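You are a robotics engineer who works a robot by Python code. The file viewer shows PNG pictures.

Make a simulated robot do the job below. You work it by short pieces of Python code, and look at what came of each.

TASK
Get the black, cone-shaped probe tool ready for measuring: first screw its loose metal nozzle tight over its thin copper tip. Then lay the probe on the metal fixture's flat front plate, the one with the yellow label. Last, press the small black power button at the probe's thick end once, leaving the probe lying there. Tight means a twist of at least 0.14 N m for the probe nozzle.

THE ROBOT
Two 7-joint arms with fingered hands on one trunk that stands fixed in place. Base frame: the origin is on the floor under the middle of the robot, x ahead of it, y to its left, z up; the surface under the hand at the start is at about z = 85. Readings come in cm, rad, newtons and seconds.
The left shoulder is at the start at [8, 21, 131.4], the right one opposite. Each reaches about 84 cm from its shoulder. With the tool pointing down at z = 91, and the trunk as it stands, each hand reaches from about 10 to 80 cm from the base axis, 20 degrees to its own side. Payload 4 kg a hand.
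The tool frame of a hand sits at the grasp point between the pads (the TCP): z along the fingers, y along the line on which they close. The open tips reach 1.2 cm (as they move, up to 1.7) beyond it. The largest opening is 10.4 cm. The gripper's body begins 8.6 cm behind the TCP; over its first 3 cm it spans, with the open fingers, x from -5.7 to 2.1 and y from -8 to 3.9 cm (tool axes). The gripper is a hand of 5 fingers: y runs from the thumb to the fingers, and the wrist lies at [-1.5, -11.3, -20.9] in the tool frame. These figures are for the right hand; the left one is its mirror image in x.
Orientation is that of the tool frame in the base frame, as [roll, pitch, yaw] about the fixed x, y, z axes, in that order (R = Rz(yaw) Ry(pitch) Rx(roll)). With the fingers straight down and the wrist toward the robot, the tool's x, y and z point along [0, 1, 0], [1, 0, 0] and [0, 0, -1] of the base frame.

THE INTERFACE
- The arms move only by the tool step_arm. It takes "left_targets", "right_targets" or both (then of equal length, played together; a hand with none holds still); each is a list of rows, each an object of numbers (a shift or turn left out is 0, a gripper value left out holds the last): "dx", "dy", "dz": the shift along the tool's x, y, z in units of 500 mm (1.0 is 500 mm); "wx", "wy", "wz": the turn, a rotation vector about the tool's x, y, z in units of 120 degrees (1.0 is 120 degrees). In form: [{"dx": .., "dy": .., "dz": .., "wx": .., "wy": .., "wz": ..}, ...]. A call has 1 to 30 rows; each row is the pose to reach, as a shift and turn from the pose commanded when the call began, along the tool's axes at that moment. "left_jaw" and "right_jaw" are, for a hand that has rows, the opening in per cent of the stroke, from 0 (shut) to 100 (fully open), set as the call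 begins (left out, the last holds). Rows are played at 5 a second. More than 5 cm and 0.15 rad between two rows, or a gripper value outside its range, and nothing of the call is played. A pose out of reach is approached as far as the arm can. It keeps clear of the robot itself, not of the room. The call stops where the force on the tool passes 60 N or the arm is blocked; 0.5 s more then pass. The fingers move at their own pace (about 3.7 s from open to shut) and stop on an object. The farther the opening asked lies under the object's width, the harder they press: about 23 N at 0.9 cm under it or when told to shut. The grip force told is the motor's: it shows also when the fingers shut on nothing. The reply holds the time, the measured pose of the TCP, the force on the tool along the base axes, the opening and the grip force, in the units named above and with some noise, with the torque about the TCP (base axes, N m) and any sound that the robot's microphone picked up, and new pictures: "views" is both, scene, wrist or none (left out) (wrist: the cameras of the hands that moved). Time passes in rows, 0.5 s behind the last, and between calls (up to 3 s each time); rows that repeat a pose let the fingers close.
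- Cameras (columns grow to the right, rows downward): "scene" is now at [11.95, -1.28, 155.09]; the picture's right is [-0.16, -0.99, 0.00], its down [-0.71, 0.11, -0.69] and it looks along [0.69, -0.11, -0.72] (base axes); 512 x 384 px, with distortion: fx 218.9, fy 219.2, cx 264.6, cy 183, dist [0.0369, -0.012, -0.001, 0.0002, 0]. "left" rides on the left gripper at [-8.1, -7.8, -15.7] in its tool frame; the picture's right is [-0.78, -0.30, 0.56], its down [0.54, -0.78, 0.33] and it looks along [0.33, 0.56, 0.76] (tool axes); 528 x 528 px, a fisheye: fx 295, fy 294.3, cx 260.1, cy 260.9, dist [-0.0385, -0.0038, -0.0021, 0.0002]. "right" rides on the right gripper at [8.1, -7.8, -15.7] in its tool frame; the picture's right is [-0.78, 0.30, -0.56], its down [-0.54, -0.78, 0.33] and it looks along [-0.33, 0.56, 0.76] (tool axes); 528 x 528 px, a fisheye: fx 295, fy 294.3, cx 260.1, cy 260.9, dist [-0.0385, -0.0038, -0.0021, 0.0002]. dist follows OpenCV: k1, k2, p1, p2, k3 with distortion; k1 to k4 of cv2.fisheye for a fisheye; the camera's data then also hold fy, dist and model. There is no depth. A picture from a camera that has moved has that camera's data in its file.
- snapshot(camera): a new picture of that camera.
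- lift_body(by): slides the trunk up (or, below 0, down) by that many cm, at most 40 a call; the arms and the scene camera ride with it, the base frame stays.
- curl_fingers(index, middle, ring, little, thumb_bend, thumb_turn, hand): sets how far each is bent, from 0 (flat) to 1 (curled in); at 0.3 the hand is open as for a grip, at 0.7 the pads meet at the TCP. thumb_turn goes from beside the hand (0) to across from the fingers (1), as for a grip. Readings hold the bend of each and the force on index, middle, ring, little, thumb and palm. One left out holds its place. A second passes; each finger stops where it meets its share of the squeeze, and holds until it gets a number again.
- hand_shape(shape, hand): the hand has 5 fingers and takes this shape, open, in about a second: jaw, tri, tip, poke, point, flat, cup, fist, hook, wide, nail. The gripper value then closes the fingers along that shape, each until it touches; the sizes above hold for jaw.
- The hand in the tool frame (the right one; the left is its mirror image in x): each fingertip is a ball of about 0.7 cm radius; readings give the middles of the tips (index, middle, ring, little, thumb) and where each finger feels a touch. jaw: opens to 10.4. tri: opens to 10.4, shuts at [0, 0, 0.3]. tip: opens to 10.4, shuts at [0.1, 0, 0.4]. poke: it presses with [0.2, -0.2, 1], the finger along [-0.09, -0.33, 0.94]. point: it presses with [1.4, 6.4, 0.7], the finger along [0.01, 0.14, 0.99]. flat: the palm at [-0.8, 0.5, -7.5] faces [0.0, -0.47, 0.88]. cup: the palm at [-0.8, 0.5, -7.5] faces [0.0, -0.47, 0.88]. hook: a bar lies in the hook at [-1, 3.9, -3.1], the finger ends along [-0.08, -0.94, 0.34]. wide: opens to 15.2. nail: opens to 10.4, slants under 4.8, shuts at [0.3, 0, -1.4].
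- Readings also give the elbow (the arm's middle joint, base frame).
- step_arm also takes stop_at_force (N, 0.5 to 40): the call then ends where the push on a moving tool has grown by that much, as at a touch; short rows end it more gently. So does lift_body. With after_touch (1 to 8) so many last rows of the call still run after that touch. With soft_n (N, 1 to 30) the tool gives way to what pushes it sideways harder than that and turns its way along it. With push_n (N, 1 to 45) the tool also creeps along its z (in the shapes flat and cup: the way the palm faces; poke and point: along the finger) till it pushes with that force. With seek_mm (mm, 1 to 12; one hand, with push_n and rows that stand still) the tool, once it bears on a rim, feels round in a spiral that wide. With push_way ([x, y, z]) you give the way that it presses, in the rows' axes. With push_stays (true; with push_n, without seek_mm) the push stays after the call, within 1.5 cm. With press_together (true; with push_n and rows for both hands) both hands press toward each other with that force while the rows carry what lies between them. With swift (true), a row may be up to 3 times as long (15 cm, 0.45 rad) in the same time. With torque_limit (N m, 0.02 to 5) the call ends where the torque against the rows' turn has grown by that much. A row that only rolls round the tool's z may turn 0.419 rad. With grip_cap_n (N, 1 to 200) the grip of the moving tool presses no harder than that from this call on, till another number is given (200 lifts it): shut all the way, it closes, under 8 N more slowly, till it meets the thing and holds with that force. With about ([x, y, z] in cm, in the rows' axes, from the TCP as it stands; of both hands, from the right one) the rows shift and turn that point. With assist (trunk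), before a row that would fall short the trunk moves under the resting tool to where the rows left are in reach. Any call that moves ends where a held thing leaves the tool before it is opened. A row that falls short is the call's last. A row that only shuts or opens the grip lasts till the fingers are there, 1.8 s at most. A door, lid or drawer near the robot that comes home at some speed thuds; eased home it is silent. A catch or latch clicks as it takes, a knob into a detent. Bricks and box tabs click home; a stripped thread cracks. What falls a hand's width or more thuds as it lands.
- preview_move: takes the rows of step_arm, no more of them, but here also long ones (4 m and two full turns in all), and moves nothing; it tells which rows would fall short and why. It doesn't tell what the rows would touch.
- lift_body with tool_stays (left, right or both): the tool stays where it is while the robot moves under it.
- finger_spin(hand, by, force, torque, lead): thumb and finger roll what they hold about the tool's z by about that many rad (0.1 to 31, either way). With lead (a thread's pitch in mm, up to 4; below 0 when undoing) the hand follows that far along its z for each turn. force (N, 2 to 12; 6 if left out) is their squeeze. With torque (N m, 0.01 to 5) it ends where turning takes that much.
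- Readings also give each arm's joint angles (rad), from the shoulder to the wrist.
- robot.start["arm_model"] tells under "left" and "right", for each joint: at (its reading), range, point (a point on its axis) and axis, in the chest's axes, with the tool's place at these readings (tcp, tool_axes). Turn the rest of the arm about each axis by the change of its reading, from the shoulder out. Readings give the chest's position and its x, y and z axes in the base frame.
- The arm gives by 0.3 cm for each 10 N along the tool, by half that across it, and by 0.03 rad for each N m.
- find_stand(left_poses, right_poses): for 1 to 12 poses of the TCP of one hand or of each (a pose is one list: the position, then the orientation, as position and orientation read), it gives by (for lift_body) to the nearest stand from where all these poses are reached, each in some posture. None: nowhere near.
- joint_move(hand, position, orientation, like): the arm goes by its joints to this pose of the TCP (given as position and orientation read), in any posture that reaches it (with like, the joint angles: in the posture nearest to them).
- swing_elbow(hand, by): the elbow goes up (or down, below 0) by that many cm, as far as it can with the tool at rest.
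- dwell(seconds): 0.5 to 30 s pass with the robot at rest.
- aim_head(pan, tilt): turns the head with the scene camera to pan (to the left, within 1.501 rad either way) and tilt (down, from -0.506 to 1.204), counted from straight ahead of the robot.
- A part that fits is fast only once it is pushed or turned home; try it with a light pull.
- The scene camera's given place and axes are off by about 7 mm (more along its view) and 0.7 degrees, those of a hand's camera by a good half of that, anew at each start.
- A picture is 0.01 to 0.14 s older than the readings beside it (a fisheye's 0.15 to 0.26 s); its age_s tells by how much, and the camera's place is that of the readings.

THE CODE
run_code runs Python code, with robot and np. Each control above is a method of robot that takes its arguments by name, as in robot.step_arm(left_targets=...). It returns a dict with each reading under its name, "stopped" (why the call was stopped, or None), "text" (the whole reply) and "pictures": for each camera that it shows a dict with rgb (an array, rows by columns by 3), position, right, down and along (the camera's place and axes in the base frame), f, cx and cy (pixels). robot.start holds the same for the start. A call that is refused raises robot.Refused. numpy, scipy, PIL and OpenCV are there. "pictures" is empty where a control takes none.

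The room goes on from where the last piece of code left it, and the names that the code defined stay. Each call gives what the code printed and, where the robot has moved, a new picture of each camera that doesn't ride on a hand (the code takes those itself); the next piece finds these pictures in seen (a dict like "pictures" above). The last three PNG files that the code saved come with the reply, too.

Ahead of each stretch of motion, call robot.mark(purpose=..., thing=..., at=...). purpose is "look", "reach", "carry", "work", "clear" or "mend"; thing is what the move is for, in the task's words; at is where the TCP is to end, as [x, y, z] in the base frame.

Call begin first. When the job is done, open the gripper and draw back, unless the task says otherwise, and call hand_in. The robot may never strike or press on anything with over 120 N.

Request:
begin()

```text
The code runs in /workdir/runs/start0.
time_s: 0.0
left_position: [45.79, 31.92, 123.54]
left_orientation: [-3.141, 0.002, 1.572]
left_contact_force: [0.0, -0.1, -0.5]
left_wrist_torque: [-0.02, -0.03, 0.0]
left_width: 10.36
left_gripper_force: 0.0
left_shape: jaw
left_bend: [0.3, 0.3, 0.3, 0.3, 0.3, 0.97]
left_finger forces: [0.0, 0.0, 0.0, 0.0, 0.0, 0.0]
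left_fingertips: [[-0.58, 5.77, 0.39], [1.05, 5.95, 0.37], [2.77, 6.0, 0.02], [4.3, 5.72, -1.86], [0.02, -5.88, 0.25]]
left_joint angles: [1.103, 1.306, -0.764, 1.894, 1.136, -1.85, 0.442]
left_elbow: [19.7, 47.08, 122.18]
right_position: [57.36, -14.66, 119.42]
right_orientation: [-3.14, 0.002, 1.571]
right_contact_force: [0.2, -1.2, -0.1]
right_wrist_torque: [0.01, 0.0, 0.01]
right_width: 10.39
right_gripper_force: 0.0
right_shape: jaw
right_bend: [0.3, 0.3, 0.3, 0.3, 0.3, 0.97]
right_finger forces: [0.0, 0.0, 0.0, 0.0, 0.0, 0.0]
right_fingertips: [[0.64, 5.85, 0.26], [-1.02, 5.93, 0.43], [-2.83, 5.94, -0.02], [-4.33, 5.73, -1.92], [0.0, -5.99, 0.23]]
right_joint angles: [0.471, 1.267, -0.866, 1.597, 0.705, -1.772, 0.661]
right_elbow: [32.59, -35.22, 121.1]
trunk travel left (down, up): [-68.9, 15.1]
chest position: [0.4, 0.0, 131.43]
chest axes: [[1.0, 0.0, -0.0028], [0.0, 1.0, -0.0006], [0.0028, 0.0006, 1.0]]
head pan, tilt: [-0.159, 0.799]
at 0 s; pictures: scene
```

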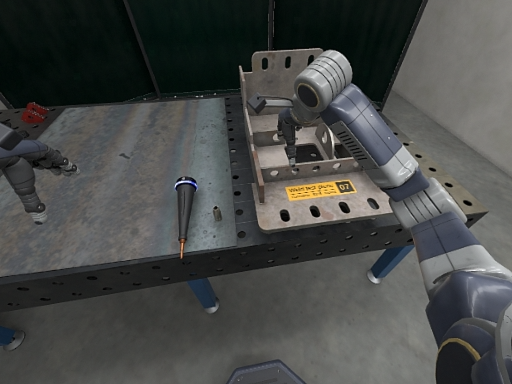

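```python
from PIL import Image
import json
print(robot.start.keys())
print(robot.start['arm_model'])
S={}
for c in ['scene','left','right']:
    r=robot.snapshot(camera=c)
    p=r['pictures'][c]
    S[c]=p
    print(c,{k:v for k,v in p.items() if k!='rgb'})
    im=Image.fromarray(p['rgb'])
    im.resize((im.width*2,im.height*2),Image.LANCZOS).save(f'{c}0.png')
```

```text
dict_keys(['stopped', 'text', 'time_s', 'left_position', 'left_orientation', 'left_contact_force', 'left_wrist_torque', 'left_width', 'left_gripper_force', 'left_shape', 'left_bend', 'left_finger forces', 'left_fingertips', 'left_joint angles', 'left_elbow', 'right_position', 'right_orientation', 'right_contact_force', 'right_wrist_torque', 'right_width', 'right_gripper_force', 'right_shape', 'right_bend', 'right_finger forces', 'right_fingertips', 'right_joint angles', 'right_elbow', 'trunk travel left (down, up)', 'chest position', 'chest axes', 'head pan, tilt', 'pictures', 'arm_model'])
{'left': {'at': [1.10287, 1.30551, -0.76463, 1.89386, 1.13621, -1.84987, 0.44122], 'range': [[-1.8675, 1.8675], [-1.15192, 2.16421], [-2.56563, 2.56563], [0.03491, 2.56563], [-2.86234, 2.86234], [-2.00713, 2.00713], [-3.00197, 3.00197]], 'point': [[7.62, 20.92, 7.04], [7.64, 20.92, 0.04], [11.56, 28.68, -2.3], [19.32, 47.05, -9.17], [23.1, 41.58, -1.97], [33.84, 33.22, 13.23], [38.07, 33.22, 7.65]], 'axis': [[-0.0028, -0.0006, 1.0], [0.8925, -0.4511, 0.0022], [-0.436, -0.8614, 0.2605], [0.5641, -0.4871, -0.6667], [-0.5265, 0.4098, -0.7449], [-0.3394, -0.9046, -0.2578], [-0.6043, -0.0003, 0.7967]], 'slides': [False, False, False, False, False, False, False], 'tcp': [45.25, 31.72, -7.66], 'tool_axes': [[-0.0009, 1.0, -0.0004], [1.0, 0.0009, 0.0031], [0.0031, -0.0004, -1.0]]}, 'right': {'at': [0.47194, 1.26693, -0.86638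, 1.59715, 0.70564, -1.77151, 0.66131], 'range': [[-1.8675, 1.8675], [-1.15192, 2.16421], [-2.56563, 2.56563], [0.03491, 2.56563], [-2.86234, 2.86234], [-2.00713, 2.00713], [-3.00197, 3.00197]], 'point': [[7.62, -21.08, 7.02], [7.64, -21.08, 0.02], [15.29, -24.98, -2.66], [32.12, -35.26, -10.13], [35.15, -28.65, -3.55], [45.24, -16.38, 9.25], [49.47, -16.38, 3.67]], 'axis': [[0.0028, 0.0006, -1.0], [-0.4546, -0.8907, -0.0018], [0.8507, -0.4336, -0.2971], [-0.0933, -0.6809, 0.7264], [0.4946, 0.6015, 0.6273], [0.4893, -0.7893, 0.371], [0.6052, 0.001, -0.796]], 'slides': [False, False, False, False, False, False, False], 'tcp': [56.67, -14.86, -11.63], 'tool_axes': [[-0.0004, 1.0, 0.0009], [1.0, 0.0004, 0.0043], [0.0043, 0.0009, -1.0]]}}
scene {'position': array([ 11.95,  -1.28, 155.09]), 'right': array([-0.1586, -0.9873,  0.001 ]), 'down': array([-0.7101,  0.1133, -0.6949]), 'along': array([ 0.686 , -0.1109, -0.7191]), 'f': 218.9, 'cx': 264.6, 'cy': 183.0, 'fy': 219.2, 'dist': array([ 0.0369, -0.012 , -0.001 ,  0.0002,  0.    ]), 'model': 'radial', 'age_s': 0.043}
left {'position': array([ 38.13,  23.82, 139.05]), 'right': array([-0.2959, -0.7771, -0.5554]), 'down': array([-0.7788,  0.533 , -0.3308]), 'along': array([ 0.5531,  0.3347, -0.763 ]), 'f': 295.0, 'cx': 260.1, 'cy': 260.9, 'fy': 294.3, 'dist': array([-0.0385, -0.0038, -0.0021,  0.0002]), 'model': 'fisheye', 'age_s': 0.208}
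right {'position': array([ 49.51,  -6.53, 135.2 ]), 'right': array([ 0.297 , -0.7765,  0.5559]), 'down': array([-0.7771, -0.5348, -0.3318]), 'along': array([ 0.5549, -0.3334, -0.7621]), 'f': 295.0, 'cx': 260.1, 'cy': 260.9, 'fy': 294.3, 'dist': array([-0.0385, -0.0038, -0.0021,  0.0002]), 'model': 'fisheye', 'age_s': 0.175}
at 0 s; pictures: scene0.png, left0.png, right0.png
```

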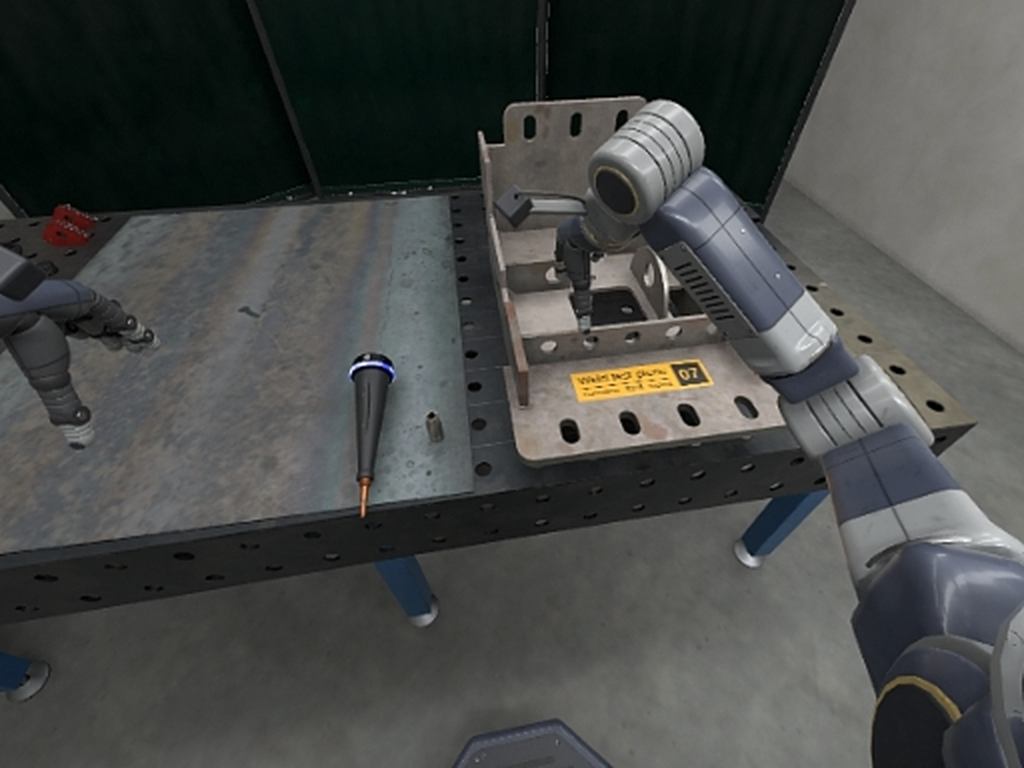

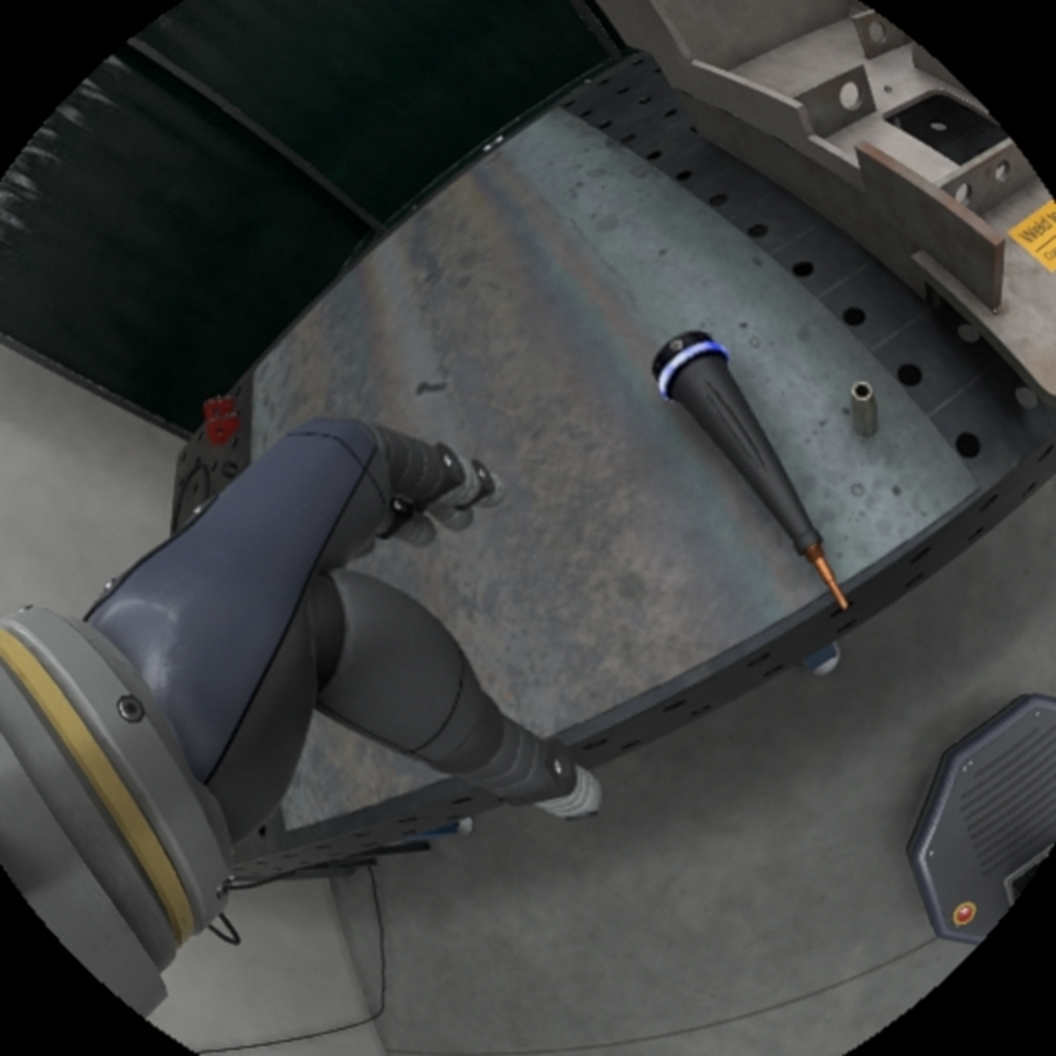

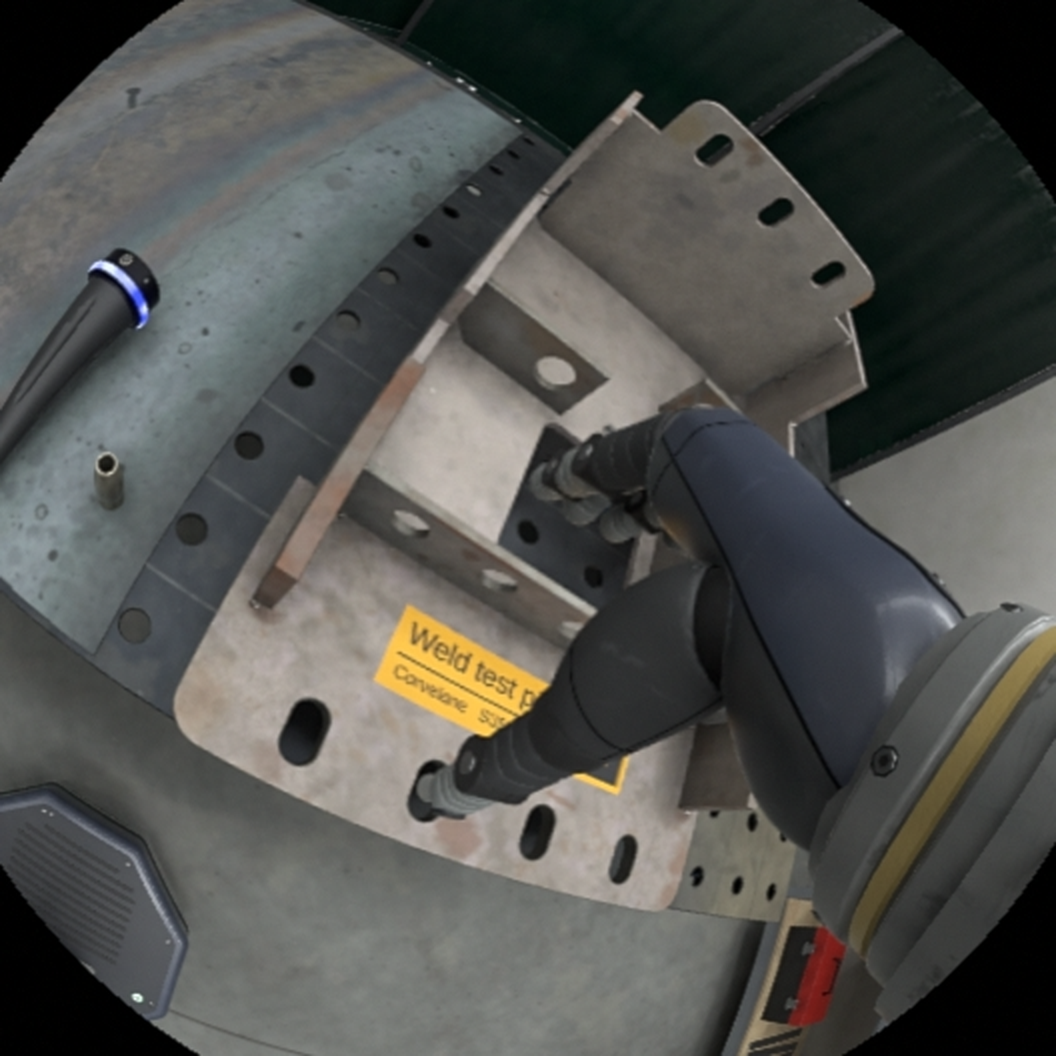

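```python
import cv2
from PIL import ImageDraw
from scipy.spatial.transform import Rotation as Rot
def Kof(p): return np.array([[p['f'],0,p['cx']],[0,p['fy'],p['cy']],[0,0,1.]])
def Rc(p): return np.array([p['right'],p['down'],p['along']]).T
def ray(p,u,v):
    pt=np.array([[[u,v]]],float)
    if p['model']=='fisheye': n=cv2.fisheye.undistortPoints(pt,Kof(p),np.array(p['dist'],float))[0,0]
    else: n=cv2.undistortPoints(pt,Kof(p),np.array(p['dist'],float))[0,0]
    d=Rc(p)@np.array([n[0],n[1],1]); return d/np.linalg.norm(d)
def proj(p,X):
    X=np.atleast_2d(np.array(X,float)); c=(X-p['position'])@Rc(p)
    if p['model']=='fisheye':
        r=np.hypot(c[:,0],c[:,1]); th=np.arctan2(r,c[:,2]); k=p['dist']
        td=th*(1+k[0]*th**2+k[1]*th**4+k[2]*th**6+k[3]*th**8)
        return np.stack([p['cx']+p['f']*td*c[:,0]/r,p['cy']+p['fy']*td*c[:,1]/r],1)
    return cv2.projectPoints(c,np.zeros(3),np.zeros(3),Kof(p),np.array(p['dist'],float))[0][:,0]
def onz(p,u,v,z):
    d=ray(p,u,v); return p['position']+d*(z-p['position'][2])/d[2]
def tri(*obs):
    A=np.zeros((3,3));b=np.zeros(3)
    for p,u,v in obs:
        d=ray(p,u,v);M=np.eye(3)-np.outer(d,d);A+=M;b+=M@p['position']
    X=np.linalg.solve(A,b)
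    res=[float(np.linalg.norm(np.cross(X-p['position'],ray(p,u,v)))) for p,u,v in obs]
    return X.round(2),np.round(res,2)
def zoom(p,u0,v0,u1,v1,name,s=None,pts=None,grid=10,gamma=1.0):
    if s is None: s=max(1,int(1100/max(u1-u0,v1-v0)))
    a=p['rgb']
    if gamma!=1: a=(255*(a/255.)**gamma).astype(np.uint8)
    im=Image.fromarray(a).crop((u0,v0,u1,v1)).resize(((u1-u0)*s,(v1-v0)*s),Image.BICUBIC)
    d=ImageDraw.Draw(im)
    if grid:
        for u in range((u0//grid+1)*grid,u1,grid):
            x=(u-u0+.5)*s; d.line([x,0,x,8],fill='yellow'); d.text((x+2,8),str(u),fill='yellow')
        for v in range((v0//grid+1)*grid,v1,grid):
            y=(v-v0+.5)*s; d.line([0,y,8,y],fill='yellow'); d.text((10,y-5),str(v),fill='yellow')
    if pts is not None:
        for u,v in pts:
            x=(u-u0+.5)*s;y=(v-v0+.5)*s; d.ellipse([x-1.5,y-1.5,x+1.5,y+1.5],fill='red')
    im.save(name); print(name,'origin',u0,v0,'scale',s)
    return im
np.set_printoptions(precision=3,suppress=True)
zoom(S['scene'],160,165,260,265,'a.png',gamma=.7)
zoom(S['left'],310,155,470,315,'b.png',gamma=.7)
zoom(S['right'],0,115,150,265,'c.png',gamma=.7)
```

```text
a.png origin 160 165 scale 11
b.png origin 310 155 scale 6
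c.png origin 0 115 scale 7
at 0 s; pictures: a.png, b.png, c.png
```

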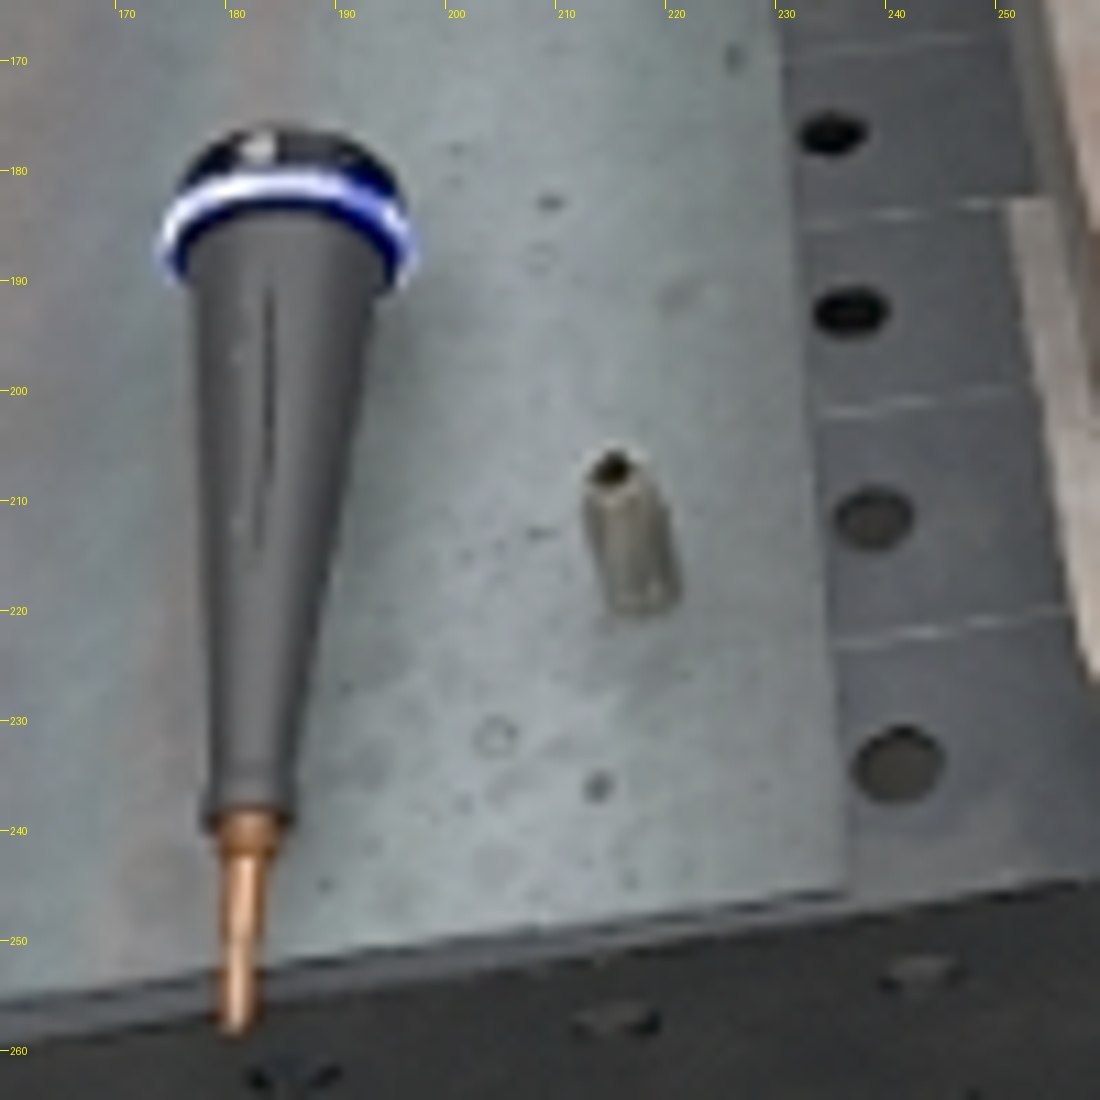

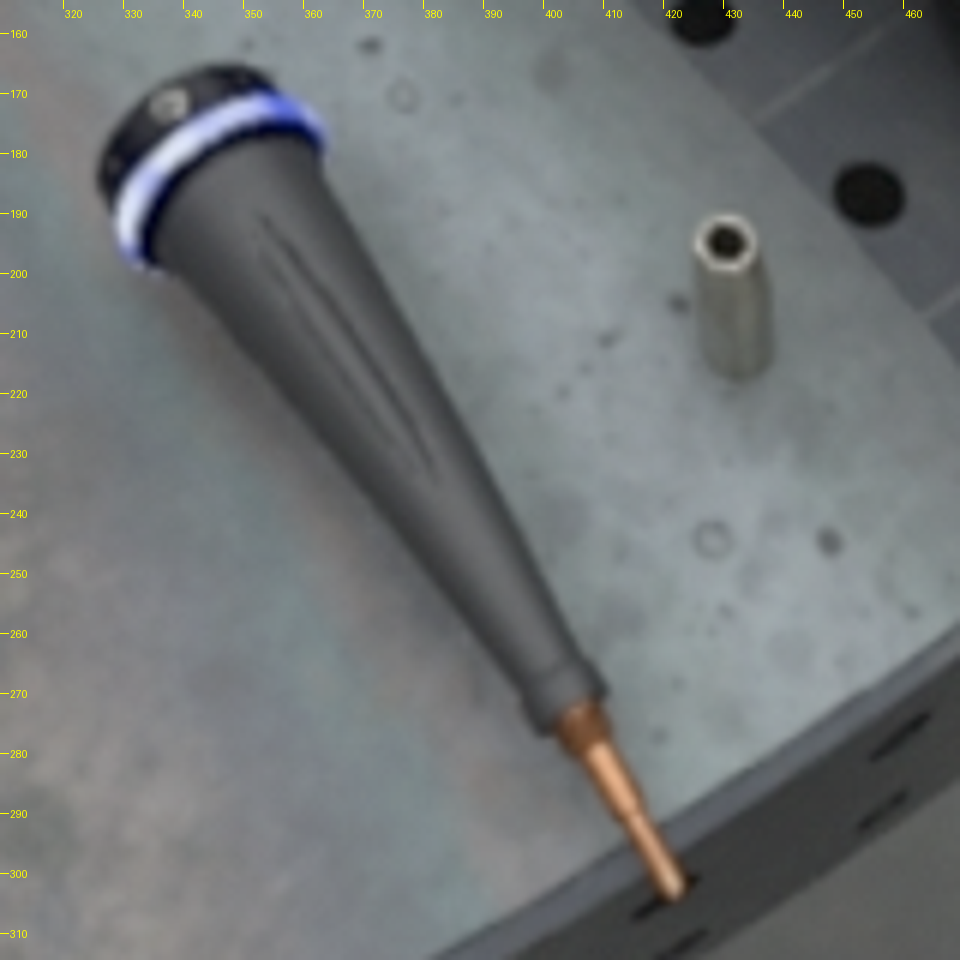

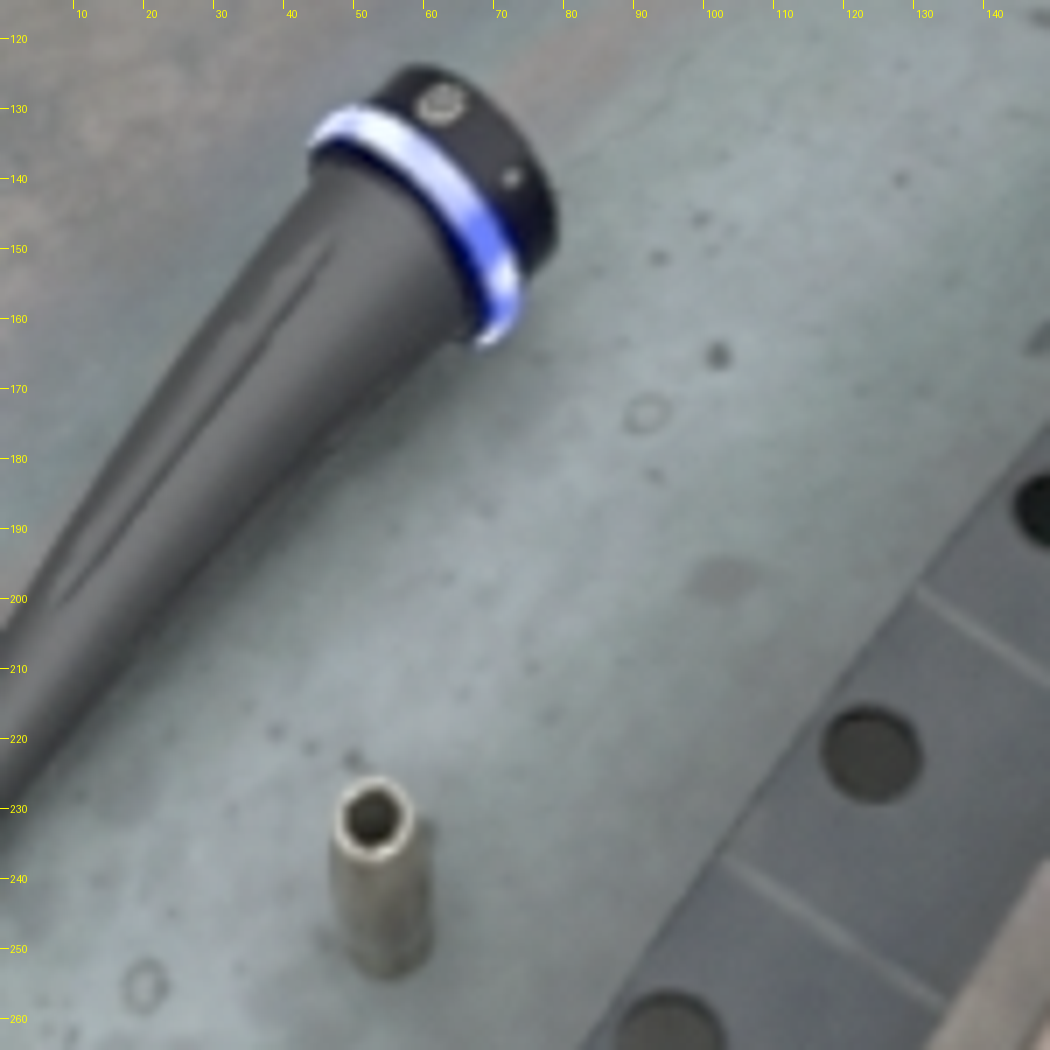

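```python
def Z(p,u0,v0,s): return lambda x,y:(p,u0+x/s-.5,v0+y/s-.5)
a=Z(S['scene'],160,165,11);b=Z(S['left'],310,155,6);c=Z(S['right'],0,115,7)
F={'noz top':[a(611,468),b(725,242),c(373,818)],
'button':[a(259,148),b(170,103),c(440,104)],
'tip':[a(235,1030),b(677,895)],
'collar':[a(249,815),b(577,712)],
'ringmark':[a(495,737),b(712,539),c(145,986)],
'dot':[a(598,788),b(829,541)],
'dot2':[a(551,203),b(370,45),c(718,356)],
'hole':[a(874,518),b(869,195),c(871,753)],
'noz bot':[a(645,592),b(740,350),c(390,940)],
'ring ctr':[a(286,250),b(222,190),c(415,240)]}
for k,v in F.items():
    print(k,tri(*v), tri(*v[1:]) if len(v)>2 else '')
zoom(S['scene'],235,130,425,250,'a.png',gamma=.8)
zoom(S['right'],70,210,370,470,'b.png',gamma=.8)
```

```text
noz top (array([63.7 ,  8.66, 91.1 ]), array([0.09, 0.14, 0.1 ])) (array([63.72,  8.62, 90.99]), array([0.11, 0.11]))
button (array([78.98, 20.81, 93.25]), array([0.17, 0.17, 0.22])) (array([78.98, 20.72, 93.34]), array([0.17, 0.17]))
tip (array([49.08, 20.86, 84.9 ]), array([0.1, 0.1])) 
collar (array([55.42, 20.73, 86.46]), array([0.04, 0.04])) 
ringmark (array([58.52, 13.63, 84.24]), array([0.08, 0.07, 0.09])) (array([58.53, 13.59, 84.34]), array([0.07, 0.07]))
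dot (array([56.06, 10.25, 84.16]), array([0.06, 0.06])) 
dot2 (array([83.5 , 12.1 , 84.33]), array([0.13, 0.18, 0.25])) (array([83.49, 12.05, 84.43]), array([0.2, 0.2]))
hole (array([70.46,  0.06, 81.87]), array([2.57, 3.61, 6.  ])) (array([70.05,  0.19, 85.41]), array([4.72, 4.72]))
noz bot (array([63.68,  8.62, 84.  ]), array([0.07, 0.08, 0.06])) (array([63.7 ,  8.59, 83.88]), array([0.06, 0.06]))
ring ctr (array([78.46, 20.94, 88.25]), array([0.25, 0.14, 0.15])) (array([78.51, 20.82, 88.2 ]), array([0.06, 0.06]))
a.png origin 235 130 scale 5
b.png origin 70 210 scale 3
at 0 s; pictures: a.png, b.png
```

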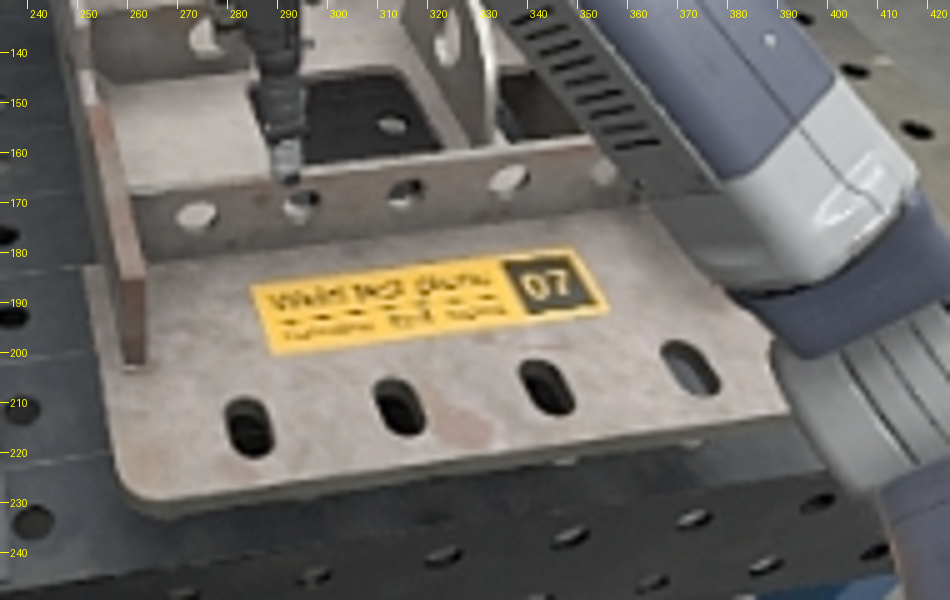

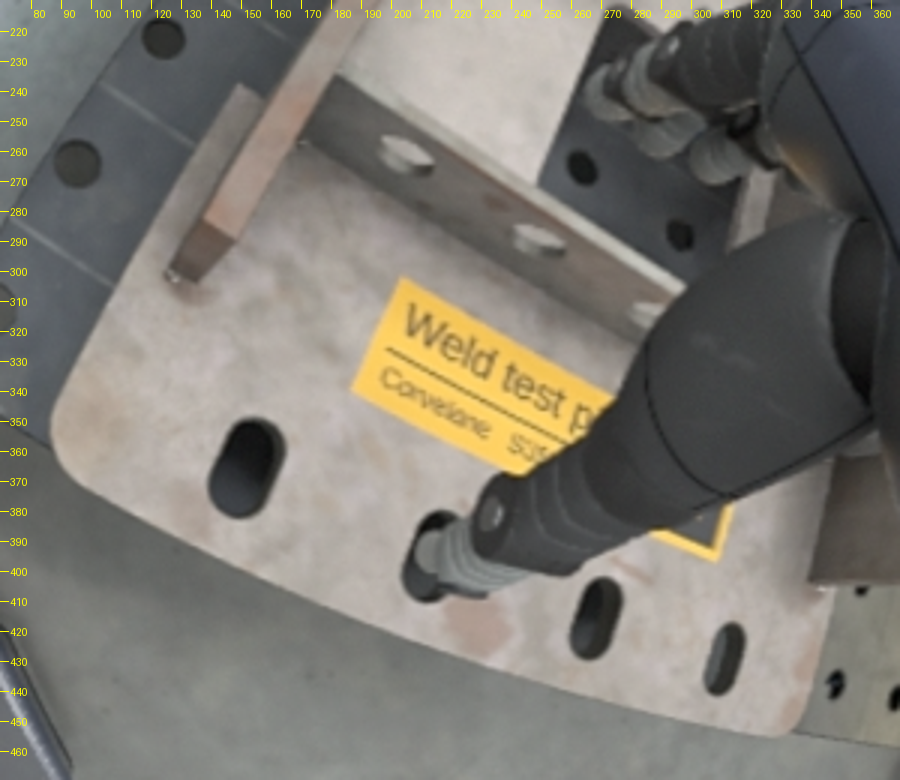

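```python
a2=Z(S['scene'],235,130,5);b2=Z(S['right'],70,210,3)
F={'label TL':[a2(250,285),b2(402,276)],'label BL':[a2(273,354),b2(351,389)],'label BR':[a2(609,311),b2(718,561)],
'slot1':[a2(250,428),b2(247,468)],'slot3':[a2(548,388),b2(596,618)],'slot4':[a2(690,368),b2(724,659)],
'post base':[a2(135,366),b2(183,279)],'post top':[a2(133,279),b2(220,233)],'rib top':[a2(132,195),b2(339,74)]}
for k,v in F.items(): print(k,tri(*v))
zp=tri(*F['label BL'])[0][2]
for n,q in {'frontL':b2(100,490),'frontR':b2(760,735),'left':b2(55,405),'right':b2(810,700),'rib base L':b2(305,143),'rib base R':b2(630,340),'Rpost':b2(812,582),'s1a':b2(260,418),'s1b':b2(235,518),'s1l':b2(215,460),'s1r':b2(280,478)}.items(): print(n,onz(*q,zp))
for n,q in {'frontL':a2(160,498),'frontR':a2(785,413),'rib base L':a2(148,261),'rib base R':a2(640,205)}.items(): print('s',n,onz(*q,zp))
print('table edge',onz(*a(845,887),84.2),onz(*a(0,1003),84.2))
# radius profile
def linedist(p,u,v,P0,ax):
    d=ray(p,u,v);n=np.cross(d,ax);n/=np.linalg.norm(n)
    dist=(p['position']-P0)@n
    A=np.array([d,-ax,n]).T
    t=np.linalg.solve(A,P0-p['position'])
    return round(t[1],2),round(dist,2)
P0=np.array([49.08,20.86,84.9]);P1=np.array([78.3,20.85,88.6]);ax=(P1-P0)/np.linalg.norm(P1-P0)
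for q1,q2 in [((660,890),(688,880)),((615,815),(642,803)),((583,765),(612,748)),((563,745),(608,722)),((530,727),(606,688)),((520,690),(583,655)),((380,520),(480,455)),((250,355),(380,270)),((185,278),(325,175)),((130,265),(325,135)),((100,185),(265,75))]:
    r1=linedist(*b(*q1),P0,ax);r2=linedist(*b(*q2),P0,ax);print(r1,r2,'dia',round(abs(r1[1]-r2[1]),2))
N0=np.array([63.7,8.62,84.2]);zz=np.array([0,0,1.])
for f,q1,q2 in [(c,(335,818),(413,818)),(c,(331,860),(430,850)),(c,(343,940),(436,930)),(c,(346,818),(402,818)),(b,(694,242),(757,242)),(b,(697,290),(770,282)),(b,(703,350),(776,345))]:
    r1=linedist(*f(*q1),N0,zz);r2=linedist(*f(*q2),N0,zz);print('noz',r1,r2,'dia',round(abs(r1[1]-r2[1]),2))
```

```text
label TL (array([ 66.6 , -17.79,  94.68]), array([0.06, 0.06]))
label BL (array([ 60.14, -17.98,  94.18]), array([0.01, 0.01]))
label BR (array([ 60.12, -43.37,  94.31]), array([0.05, 0.05]))
slot1 (array([ 54.17, -14.94,  94.04]), array([0.03, 0.03]))
slot3 (array([ 54.25, -36.15,  93.95]), array([0.13, 0.13]))
slot4 (array([ 54.21, -46.53,  94.12]), array([0.18, 0.18]))
post base (array([60.71, -8.14, 94.05]), array([0.09, 0.09]))
post top (array([ 60.54,  -8.11, 103.25]), array([0.13, 0.13]))
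rib top (array([ 70.29,  -9.32, 101.7 ]), array([0.02, 0.02]))
frontL [49.809 -9.123 94.18 ]
frontR [ 49.634 -51.494  94.18 ]
left [52.195 -5.628 94.18 ]
right [ 52.833 -55.503  94.18 ]
rib base L [ 70.318 -10.23   94.18 ]
rib base R [ 70.548 -32.299  94.18 ]
Rpost [ 61.126 -52.506  94.18 ]
s1a [ 56.638 -14.465  94.18 ]
s1b [ 51.696 -15.306  94.18 ]
s1l [ 53.768 -13.352  94.18 ]
s1r [ 54.465 -16.515  94.18 ]
s frontL [49.649 -8.014 94.18 ]
s frontR [ 49.672 -51.053  94.18 ]
s rib base L [ 70.781 -10.593  94.18 ]
s rib base R [ 70.726 -51.092  94.18 ]
table edge [51.094  2.463 84.2  ] [51.442 28.31  84.2  ]
(np.float64(0.51), np.float64(-0.33)) (np.float64(0.28), np.float64(0.59)) dia 0.92
(np.float64(3.27), np.float64(-0.41)) (np.float64(3.11), np.float64(0.52)) dia 0.93
(np.float64(5.15), np.float64(-0.5)) (np.float64(5.09), np.float64(0.57)) dia 1.07
(np.float64(6.04), np.float64(-0.73)) (np.float64(5.84), np.float64(0.88)) dia 1.61
(np.float64(7.11), np.float64(-1.35)) (np.float64(6.78), np.float64(1.39)) dia 2.74
(np.float64(8.29), np.float64(-1.02)) (np.float64(8.07), np.float64(1.31)) dia 2.33
(np.float64(15.62), np.float64(-1.99)) (np.float64(15.48), np.float64(2.02)) dia 4.01
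(np.float64(23.22), np.float64(-2.6)) (np.float64(22.96), np.float64(2.89)) dia 5.49
(np.float64(27.16), np.float64(-2.97)) (np.float64(27.18), np.float64(3.38)) dia 6.35
(np.float64(28.82), np.float64(-4.35)) (np.float64(28.42), np.float64(4.29)) dia 8.64
(np.float64(32.42), np.float64(-3.57)) (np.float64(31.98), np.float64(3.96)) dia 7.53
noz (np.float64(7.55), np.float64(-0.87)) (np.float64(6.74), np.float64(1.06)) dia 1.93
noz (np.float64(5.47), np.float64(-1.15)) (np.float64(4.91), np.float64(1.42)) dia 2.57
noz (np.float64(0.63), np.float64(-1.26)) (np.float64(-0.04), np.float64(1.38)) dia 2.64
noz (np.float64(7.39), np.float64(-0.6)) (np.float64(6.8), np.float64(0.78)) dia 1.38
noz (np.float64(6.91), np.float64(-0.96)) (np.float64(6.55), np.float64(1.12)) dia 2.08
noz (np.float64(4.01), np.float64(-1.14)) (np.float64(4.1), np.float64(1.41)) dia 2.55
noz (np.float64(-0.02), np.float64(-1.29)) (np.float64(-0.12), np.float64(1.42)) dia 2.71
at 0 s; pictures: none, as the robot has not moved
```

```python
from scipy.optimize import least_squares
from scipy.spatial.transform import Slerp
AM=robot.start['arm_model']
def RR(rpy): return Rot.from_euler('xyz',rpy).as_matrix()
def rpy(R): return Rot.from_matrix(R).as_euler('xyz')
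def rv(v,deg): v=np.array(v,float); return Rot.from_rotvec(v/np.linalg.norm(v)*np.radians(deg)).as_matrix()
RD=np.array([[0,1,0],[1,0,0],[0,0,-1.]]).T
def fk(h,q,chest=(0.4,0,131.43)):
    m=AM[h];R=np.eye(3);t=np.zeros(3);pts=[]
    for i in range(7):
        p=np.array(m['point'][i]);pts.append(R@p+t)
        Ri=Rot.from_rotvec(np.array(m['axis'][i])*(q[i]-m['at'][i])).as_matrix()
        t=t+R@(p-Ri@p);R=R@Ri
    return R@np.array(m['tcp'])+t+chest,R@np.array(m['tool_axes']).T,np.array(pts)+chest
def ik(h,P,R,q0=None,cz=131.43):
    m=AM[h];rg=np.array(m['range']);q0=np.array(m['at'] if q0 is None else q0)
    def f(q):
        p,r,_=fk(h,q,(0.4,0,cz));return np.r_[p-P,30*Rot.from_matrix(r@R.T).as_rotvec(),0.05*(q-q0)]
    s=least_squares(f,np.clip(q0,rg[:,0]+.06,rg[:,1]-.06),bounds=(rg[:,0]+.05,rg[:,1]-.05))
    return s.x,np.linalg.norm(s.fun[:6]),fk(h,s.x,(0.4,0,cz))[2]
def pose(P,R): return [float(x) for x in list(P)+list(rpy(R))]
# probe frame: x tip->thick end, z down-ish (button at -z)
def pframe(a):
    a=np.array(a,float);a/=np.linalg.norm(a);z=np.array([0,0,-1.]);z-=a*(a@z);z/=np.linalg.norm(z);return np.array([a,np.cross(z,a),z]).T
Fp=pframe(ax)
WL=np.array([1.5,-11.3,-20.9])
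for s,tilt,roll in [(22,13,0),(22,14,5),(22,15,8),(22,16,10),(21,13,10)]:
    G=rv([1,0,0],-roll)@rv([0,1,0],tilt)
    R=Fp@G;P=P0+ax*s+np.array([0,0,-.3])
    w=P+R@WL
    st=robot.find_stand(left_poses=[pose(P,R)])
    print(s,tilt,roll,'pick',P,'z',R[:,2],'wrist',w,'hd',np.hypot(w[0]-8,w[1]-21).round(1),st['text'])
    for yaw,xr in [(0,59.5),(-8,61)]:
        a_=rv([0,0,1],yaw)@np.array([0,1,.11]);Fq=pframe(a_)
        P2=np.array([xr,-15,98.5])+Fq[:,0]*(s-28.6);R2=Fq@G;w=P2+R2@WL
        st=robot.find_stand(left_poses=[pose(P2,R2)])
        print('    place',yaw,P2,'wrist',w,'hd',np.hypot(w[0]-8,w[1]-21).round(1),st['text'])
```

```text
22 13 0 pick [70.906 20.853 87.364] z [ 0.346 -0.    -0.938] wrist [ 65.095  32.155 107.494] hd 58.2 by: None
    place 0 [ 59.5   -21.56   97.778] wrist [ 48.2   -27.044 118.002] hd 62.6 by: None
    place -8 [ 60.087 -21.497  97.778] wrist [ 48.134 -25.355 118.002] hd 61.3 by: None
22 14 5 pick [70.906 20.853 87.364] z [ 0.361 -0.085 -0.929] wrist [ 64.878  33.911 106.335] hd 58.3 by: None
    place 0 [ 59.5   -21.56   97.778] wrist [ 46.444 -27.28  116.846] hd 61.7 by: None
    place -8 [ 60.087 -21.497  97.778] wrist [ 46.362 -25.344 116.846] hd 60.2 by: None
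22 15 8 pick [70.906 20.853 87.364] z [ 0.377 -0.135 -0.916] wrist [ 64.619  34.908 105.52 ] hd 58.3 by: None
    place 0 [ 59.5   -21.56   97.778] wrist [ 45.446 -27.553 116.036] hd 61.3 by: None
    place -8 [ 60.087 -21.497  97.778] wrist [ 45.336 -25.475 116.036] hd 59.6 by: None
22 16 10 pick [70.906 20.853 87.364] z [ 0.392 -0.167 -0.905] wrist [ 64.336  35.544 104.907] hd 58.2 by: None
    place 0 [ 59.5   -21.56   97.778] wrist [ 44.811 -27.847 115.427] hd 61.2 by: None
    place -8 [ 60.087 -21.497  97.778] wrist [ 44.666 -25.677 115.427] hd 59.4 by: None
21 13 10 pick [69.914 20.853 87.238] z [ 0.344 -0.169 -0.924] wrist [ 64.39   35.578 105.11 ] hd 58.2 by: None
    place 0 [ 59.5   -22.554  97.669] wrist [ 44.777 -27.79  115.629] hd 61.1 by: None
    place -8 [ 59.949 -22.481  97.669] wrist [ 44.64  -25.616 115.629] hd 59.3 by: None
at 0 s; pictures: scene
```

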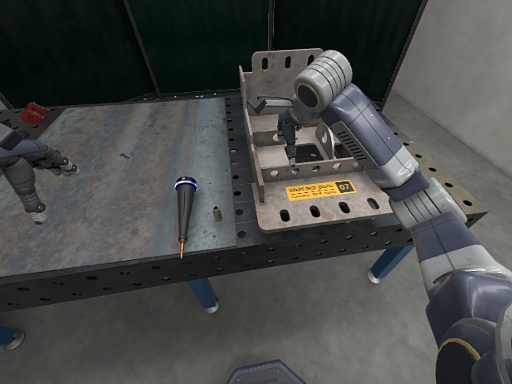

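```python
import time
for s,tilt,roll in [(22,13,0),(21,13,0),(20,13,0),(19,13,0),(18,13,0),(17,13,0),(16,13,0),(14,13,0)]:
    G=rv([1,0,0],-roll)@rv([0,1,0],tilt)
    R=Fp@G;P=P0+ax*s+np.array([0,0,-.3])
    w=P+R@WL
    t=time.time();st=robot.find_stand(left_poses=[pose(P,R)])
    q,e,pts=ik('left',P,R,cz=111.4)
    print(s,tilt,roll,'hd',np.hypot(w[0]-8,w[1]-21).round(1),st['text'],q,round(e,2),round(time.time()-t,1))
print(st)
```

```text
22 13 0 hd 58.2 by: None [ 0.309  1.358 -0.68   0.364  1.348 -1.403 -1.807] 0.0 0.2
21 13 0 hd 57.2 by: None [ 0.354  1.312 -0.706  0.481  1.355 -1.412 -1.753] 0.0 0.2
20 13 0 hd 56.2 by: -20.0 [ 0.394  1.274 -0.728  0.579  1.359 -1.419 -1.709] 0.0 0.2
19 13 0 hd 55.3 by: -20.0 [ 0.43   1.24  -0.747  0.665  1.362 -1.424 -1.67 ] 0.0 0.2
18 13 0 hd 54.3 by: -20.0 [ 0.465  1.21  -0.765  0.744  1.364 -1.429 -1.636] 0.0 0.2
17 13 0 hd 53.3 by: -20.0 [ 0.498  1.182 -0.782  0.816  1.365 -1.434 -1.606] 0.0 0.2
16 13 0 hd 52.3 by: -20.0 [ 0.53   1.155 -0.798  0.883  1.365 -1.439 -1.578] 0.0 0.2
14 13 0 hd 50.4 by: -20.0 [ 0.591  1.107 -0.829  1.007  1.364 -1.447 -1.528] 0.0 0.2
{'stopped': None, 'text': 'by: -20.0', 'by': -20.0, 'pictures': {}}
at 0 s; pictures: scene
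```

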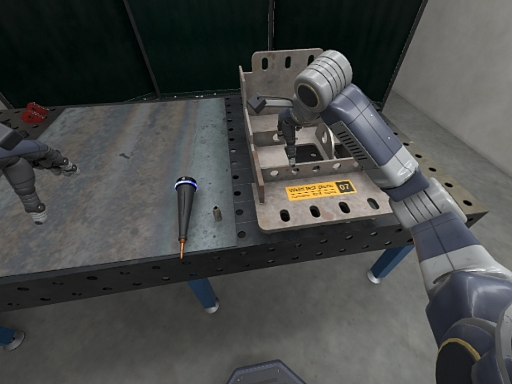

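```python
CMD={h:(np.array(robot.start[h+'_position'],float),RR(robot.start[h+'_orientation'])) for h in ['left','right']}
def row(h,P,R,base=None):
    Pc,Rc_=base or CMD[h]
    d=Rc_.T@(np.array(P)-Pc)/50.;w=Rot.from_matrix(Rc_.T@R).as_rotvec()/np.radians(120)
    return dict(dx=float(d[0]),dy=float(d[1]),dz=float(d[2]),wx=float(w[0]),wy=float(w[1]),wz=float(w[2]))
for s,tilt,roll in [(24,13,0),(23,13,0),(22,13,0),(21,13,0),(20,13,0)]:
    G=rv([1,0,0],-roll)@rv([0,1,0],tilt)
    R=Fp@G;P=P0+ax*s+np.array([0,0,-.3+22])
    w=P+R@WL
    print(s,np.linalg.norm(w-[8,21,131.4]).round(1),robot.preview_move(left_targets=[row('left',P,R)])['text'])
for s,tilt,roll in [(22,16,10),(22,14,10)]:
  G=rv([1,0,0],-roll)@rv([0,1,0],tilt)
  for yaw,xr in [(0,59.5),(-8,61),(-14,62)]:
        a_=rv([0,0,1],yaw)@np.array([0,1,.11]);Fq=pframe(a_)
        P2=np.array([xr,-15,98.5+15])+Fq[:,0]*(s-28.6);R2=Fq@G;w=P2+R2@WL
        print('place',tilt,yaw,np.linalg.norm(w-[8,21,131.4]).round(1),robot.preview_move(left_targets=[row('left',[40,20,115],RD),row('left',P2,R2)],right_targets=[row('right',[45,-50,125],RD)]*2)['text'])
```

```text
24 60.1 every row is in reach
left fingertips at the last pose, as now bent (base frame): [[72.4, 14.9, 109.1], [74.0, 14.8, 109.6], [75.5, 14.7, 110.5], [76.3, 15.0, 112.8], [73.0, 26.6, 109.4]]
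23 59.2 every row is in reach
left fingertips at the last pose, as now bent (base frame): [[71.4, 14.9, 109.0], [73.1, 14.8, 109.5], [74.5, 14.7, 110.4], [75.3, 15.0, 112.7], [72.0, 26.6, 109.3]]
22 58.2 every row is in reach
left fingertips at the last pose, as now bent (base frame): [[70.4, 14.9, 108.8], [72.1, 14.8, 109.3], [73.5, 14.7, 110.3], [74.3, 15.0, 112.6], [71.0, 26.6, 109.2]]
21 57.2 every row is in reach
left fingertips at the last pose, as now bent (base frame): [[69.4, 14.9, 108.7], [71.1, 14.8, 109.2], [72.5, 14.7, 110.2], [73.3, 15.0, 112.5], [70.0, 26.6, 109.0]]
20 56.3 every row is in reach
left fingertips at the last pose, as now bent (base frame): [[68.5, 14.9, 108.6], [70.1, 14.8, 109.1], [71.5, 14.7, 110.0], [72.3, 15.0, 112.3], [69.0, 26.6, 108.9]]
place 16 0 61.2 left hand would fall short: row 2 (row 2: joint 4 at its end (1 is at the shoulder); short by 1.3 cm and 0.017 rad; no clear posture reaches the last pose from here; it does with the tool turned by [0.017, -0.489, -0.192] rad about the base axes; with assist the robot looks for a place from which the rows are in reach)
left fingertips at the last pose, as now bent (base frame): [[65.3, -22.2, 113.2], [65.3, -20.6, 113.8], [65.3, -19.2, 114.8], [64.6, -18.5, 117.0], [53.7, -21.5, 111.5]]
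right fingertips at the last pose, as now bent (base frame): [[50.6, -49.5, 124.7], [50.7, -51.2, 124.6], [50.7, -52.9, 125.0], [50.5, -54.5, 126.9], [38.9, -50.2, 124.8]]
place 16 -8 59.4 every row is in reach
left fingertips at the last pose, as now bent (base frame): [[65.7, -23.0, 113.2], [66.0, -21.4, 113.8], [66.1, -20.0, 114.8], [65.6, -19.2, 117.0], [54.4, -20.6, 111.5]]
right fingertips at the last pose, as now bent (base frame): [[50.6, -49.5, 124.7], [50.7, -51.2, 124.6], [50.7, -52.9, 125.0], [50.5, -54.5, 126.9], [38.9, -50.2, 124.8]]
place 16 -14 58.0 every row is in reach
left fingertips at the last pose, as now bent (base frame): [[65.9, -23.4, 113.2], [66.3, -21.9, 113.8], [66.6, -20.5, 114.8], [66.1, -19.7, 117.0], [54.8, -19.9, 111.5]]
right fingertips at the last pose, as now bent (base frame): [[50.6, -49.5, 124.7], [50.7, -51.2, 124.6], [50.7, -52.9, 125.0], [50.5, -54.5, 126.9], [38.9, -50.2, 124.8]]
place 14 0 60.6 left hand would fall short: row 2 (row 2: joint 4 at its end (1 is at the shoulder); short by 0.9 cm and 0.0 rad; no clear posture reaches the last pose from here; it does with the tool turned by [0.017, -0.489, -0.175] rad about the base axes; with assist the robot looks for a place from which the rows are in reach)
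left fingertips at the last pose, as now bent (base frame): [[65.3, -22.3, 113.2], [65.3, -20.6, 113.7], [65.3, -19.2, 114.7], [64.6, -18.4, 116.9], [53.7, -21.5, 111.5]]
right fingertips at the last pose, as now bent (base frame): [[50.6, -49.5, 124.7], [50.7, -51.2, 124.6], [50.7, -52.9, 125.0], [50.5, -54.5, 126.9], [38.9, -50.2, 124.8]]
place 14 -8 58.9 every row is in reach
left fingertips at the last pose, as now bent (base frame): [[65.7, -23.0, 113.2], [66.0, -21.4, 113.7], [66.2, -19.9, 114.7], [65.6, -19.1, 116.9], [54.4, -20.6, 111.5]]
right fingertips at the last pose, as now bent (base frame): [[50.6, -49.5, 124.7], [50.7, -51.2, 124.6], [50.7, -52.9, 125.0], [50.5, -54.5, 126.9], [38.9, -50.2, 124.8]]
place 14 -14 57.5 every row is in reach
left fingertips at the last pose, as now bent (base frame): [[65.9, -23.4, 113.2], [66.3, -21.9, 113.7], [66.6, -20.5, 114.7], [66.2, -19.6, 116.9], [54.8, -19.9, 111.5]]
right fingertips at the last pose, as now bent (base frame): [[50.6, -49.5, 124.7], [50.7, -51.2, 124.6], [50.7, -52.9, 125.0], [50.5, -54.5, 126.9], [38.9, -50.2, 124.8]]
at 0 s; pictures: scene
```

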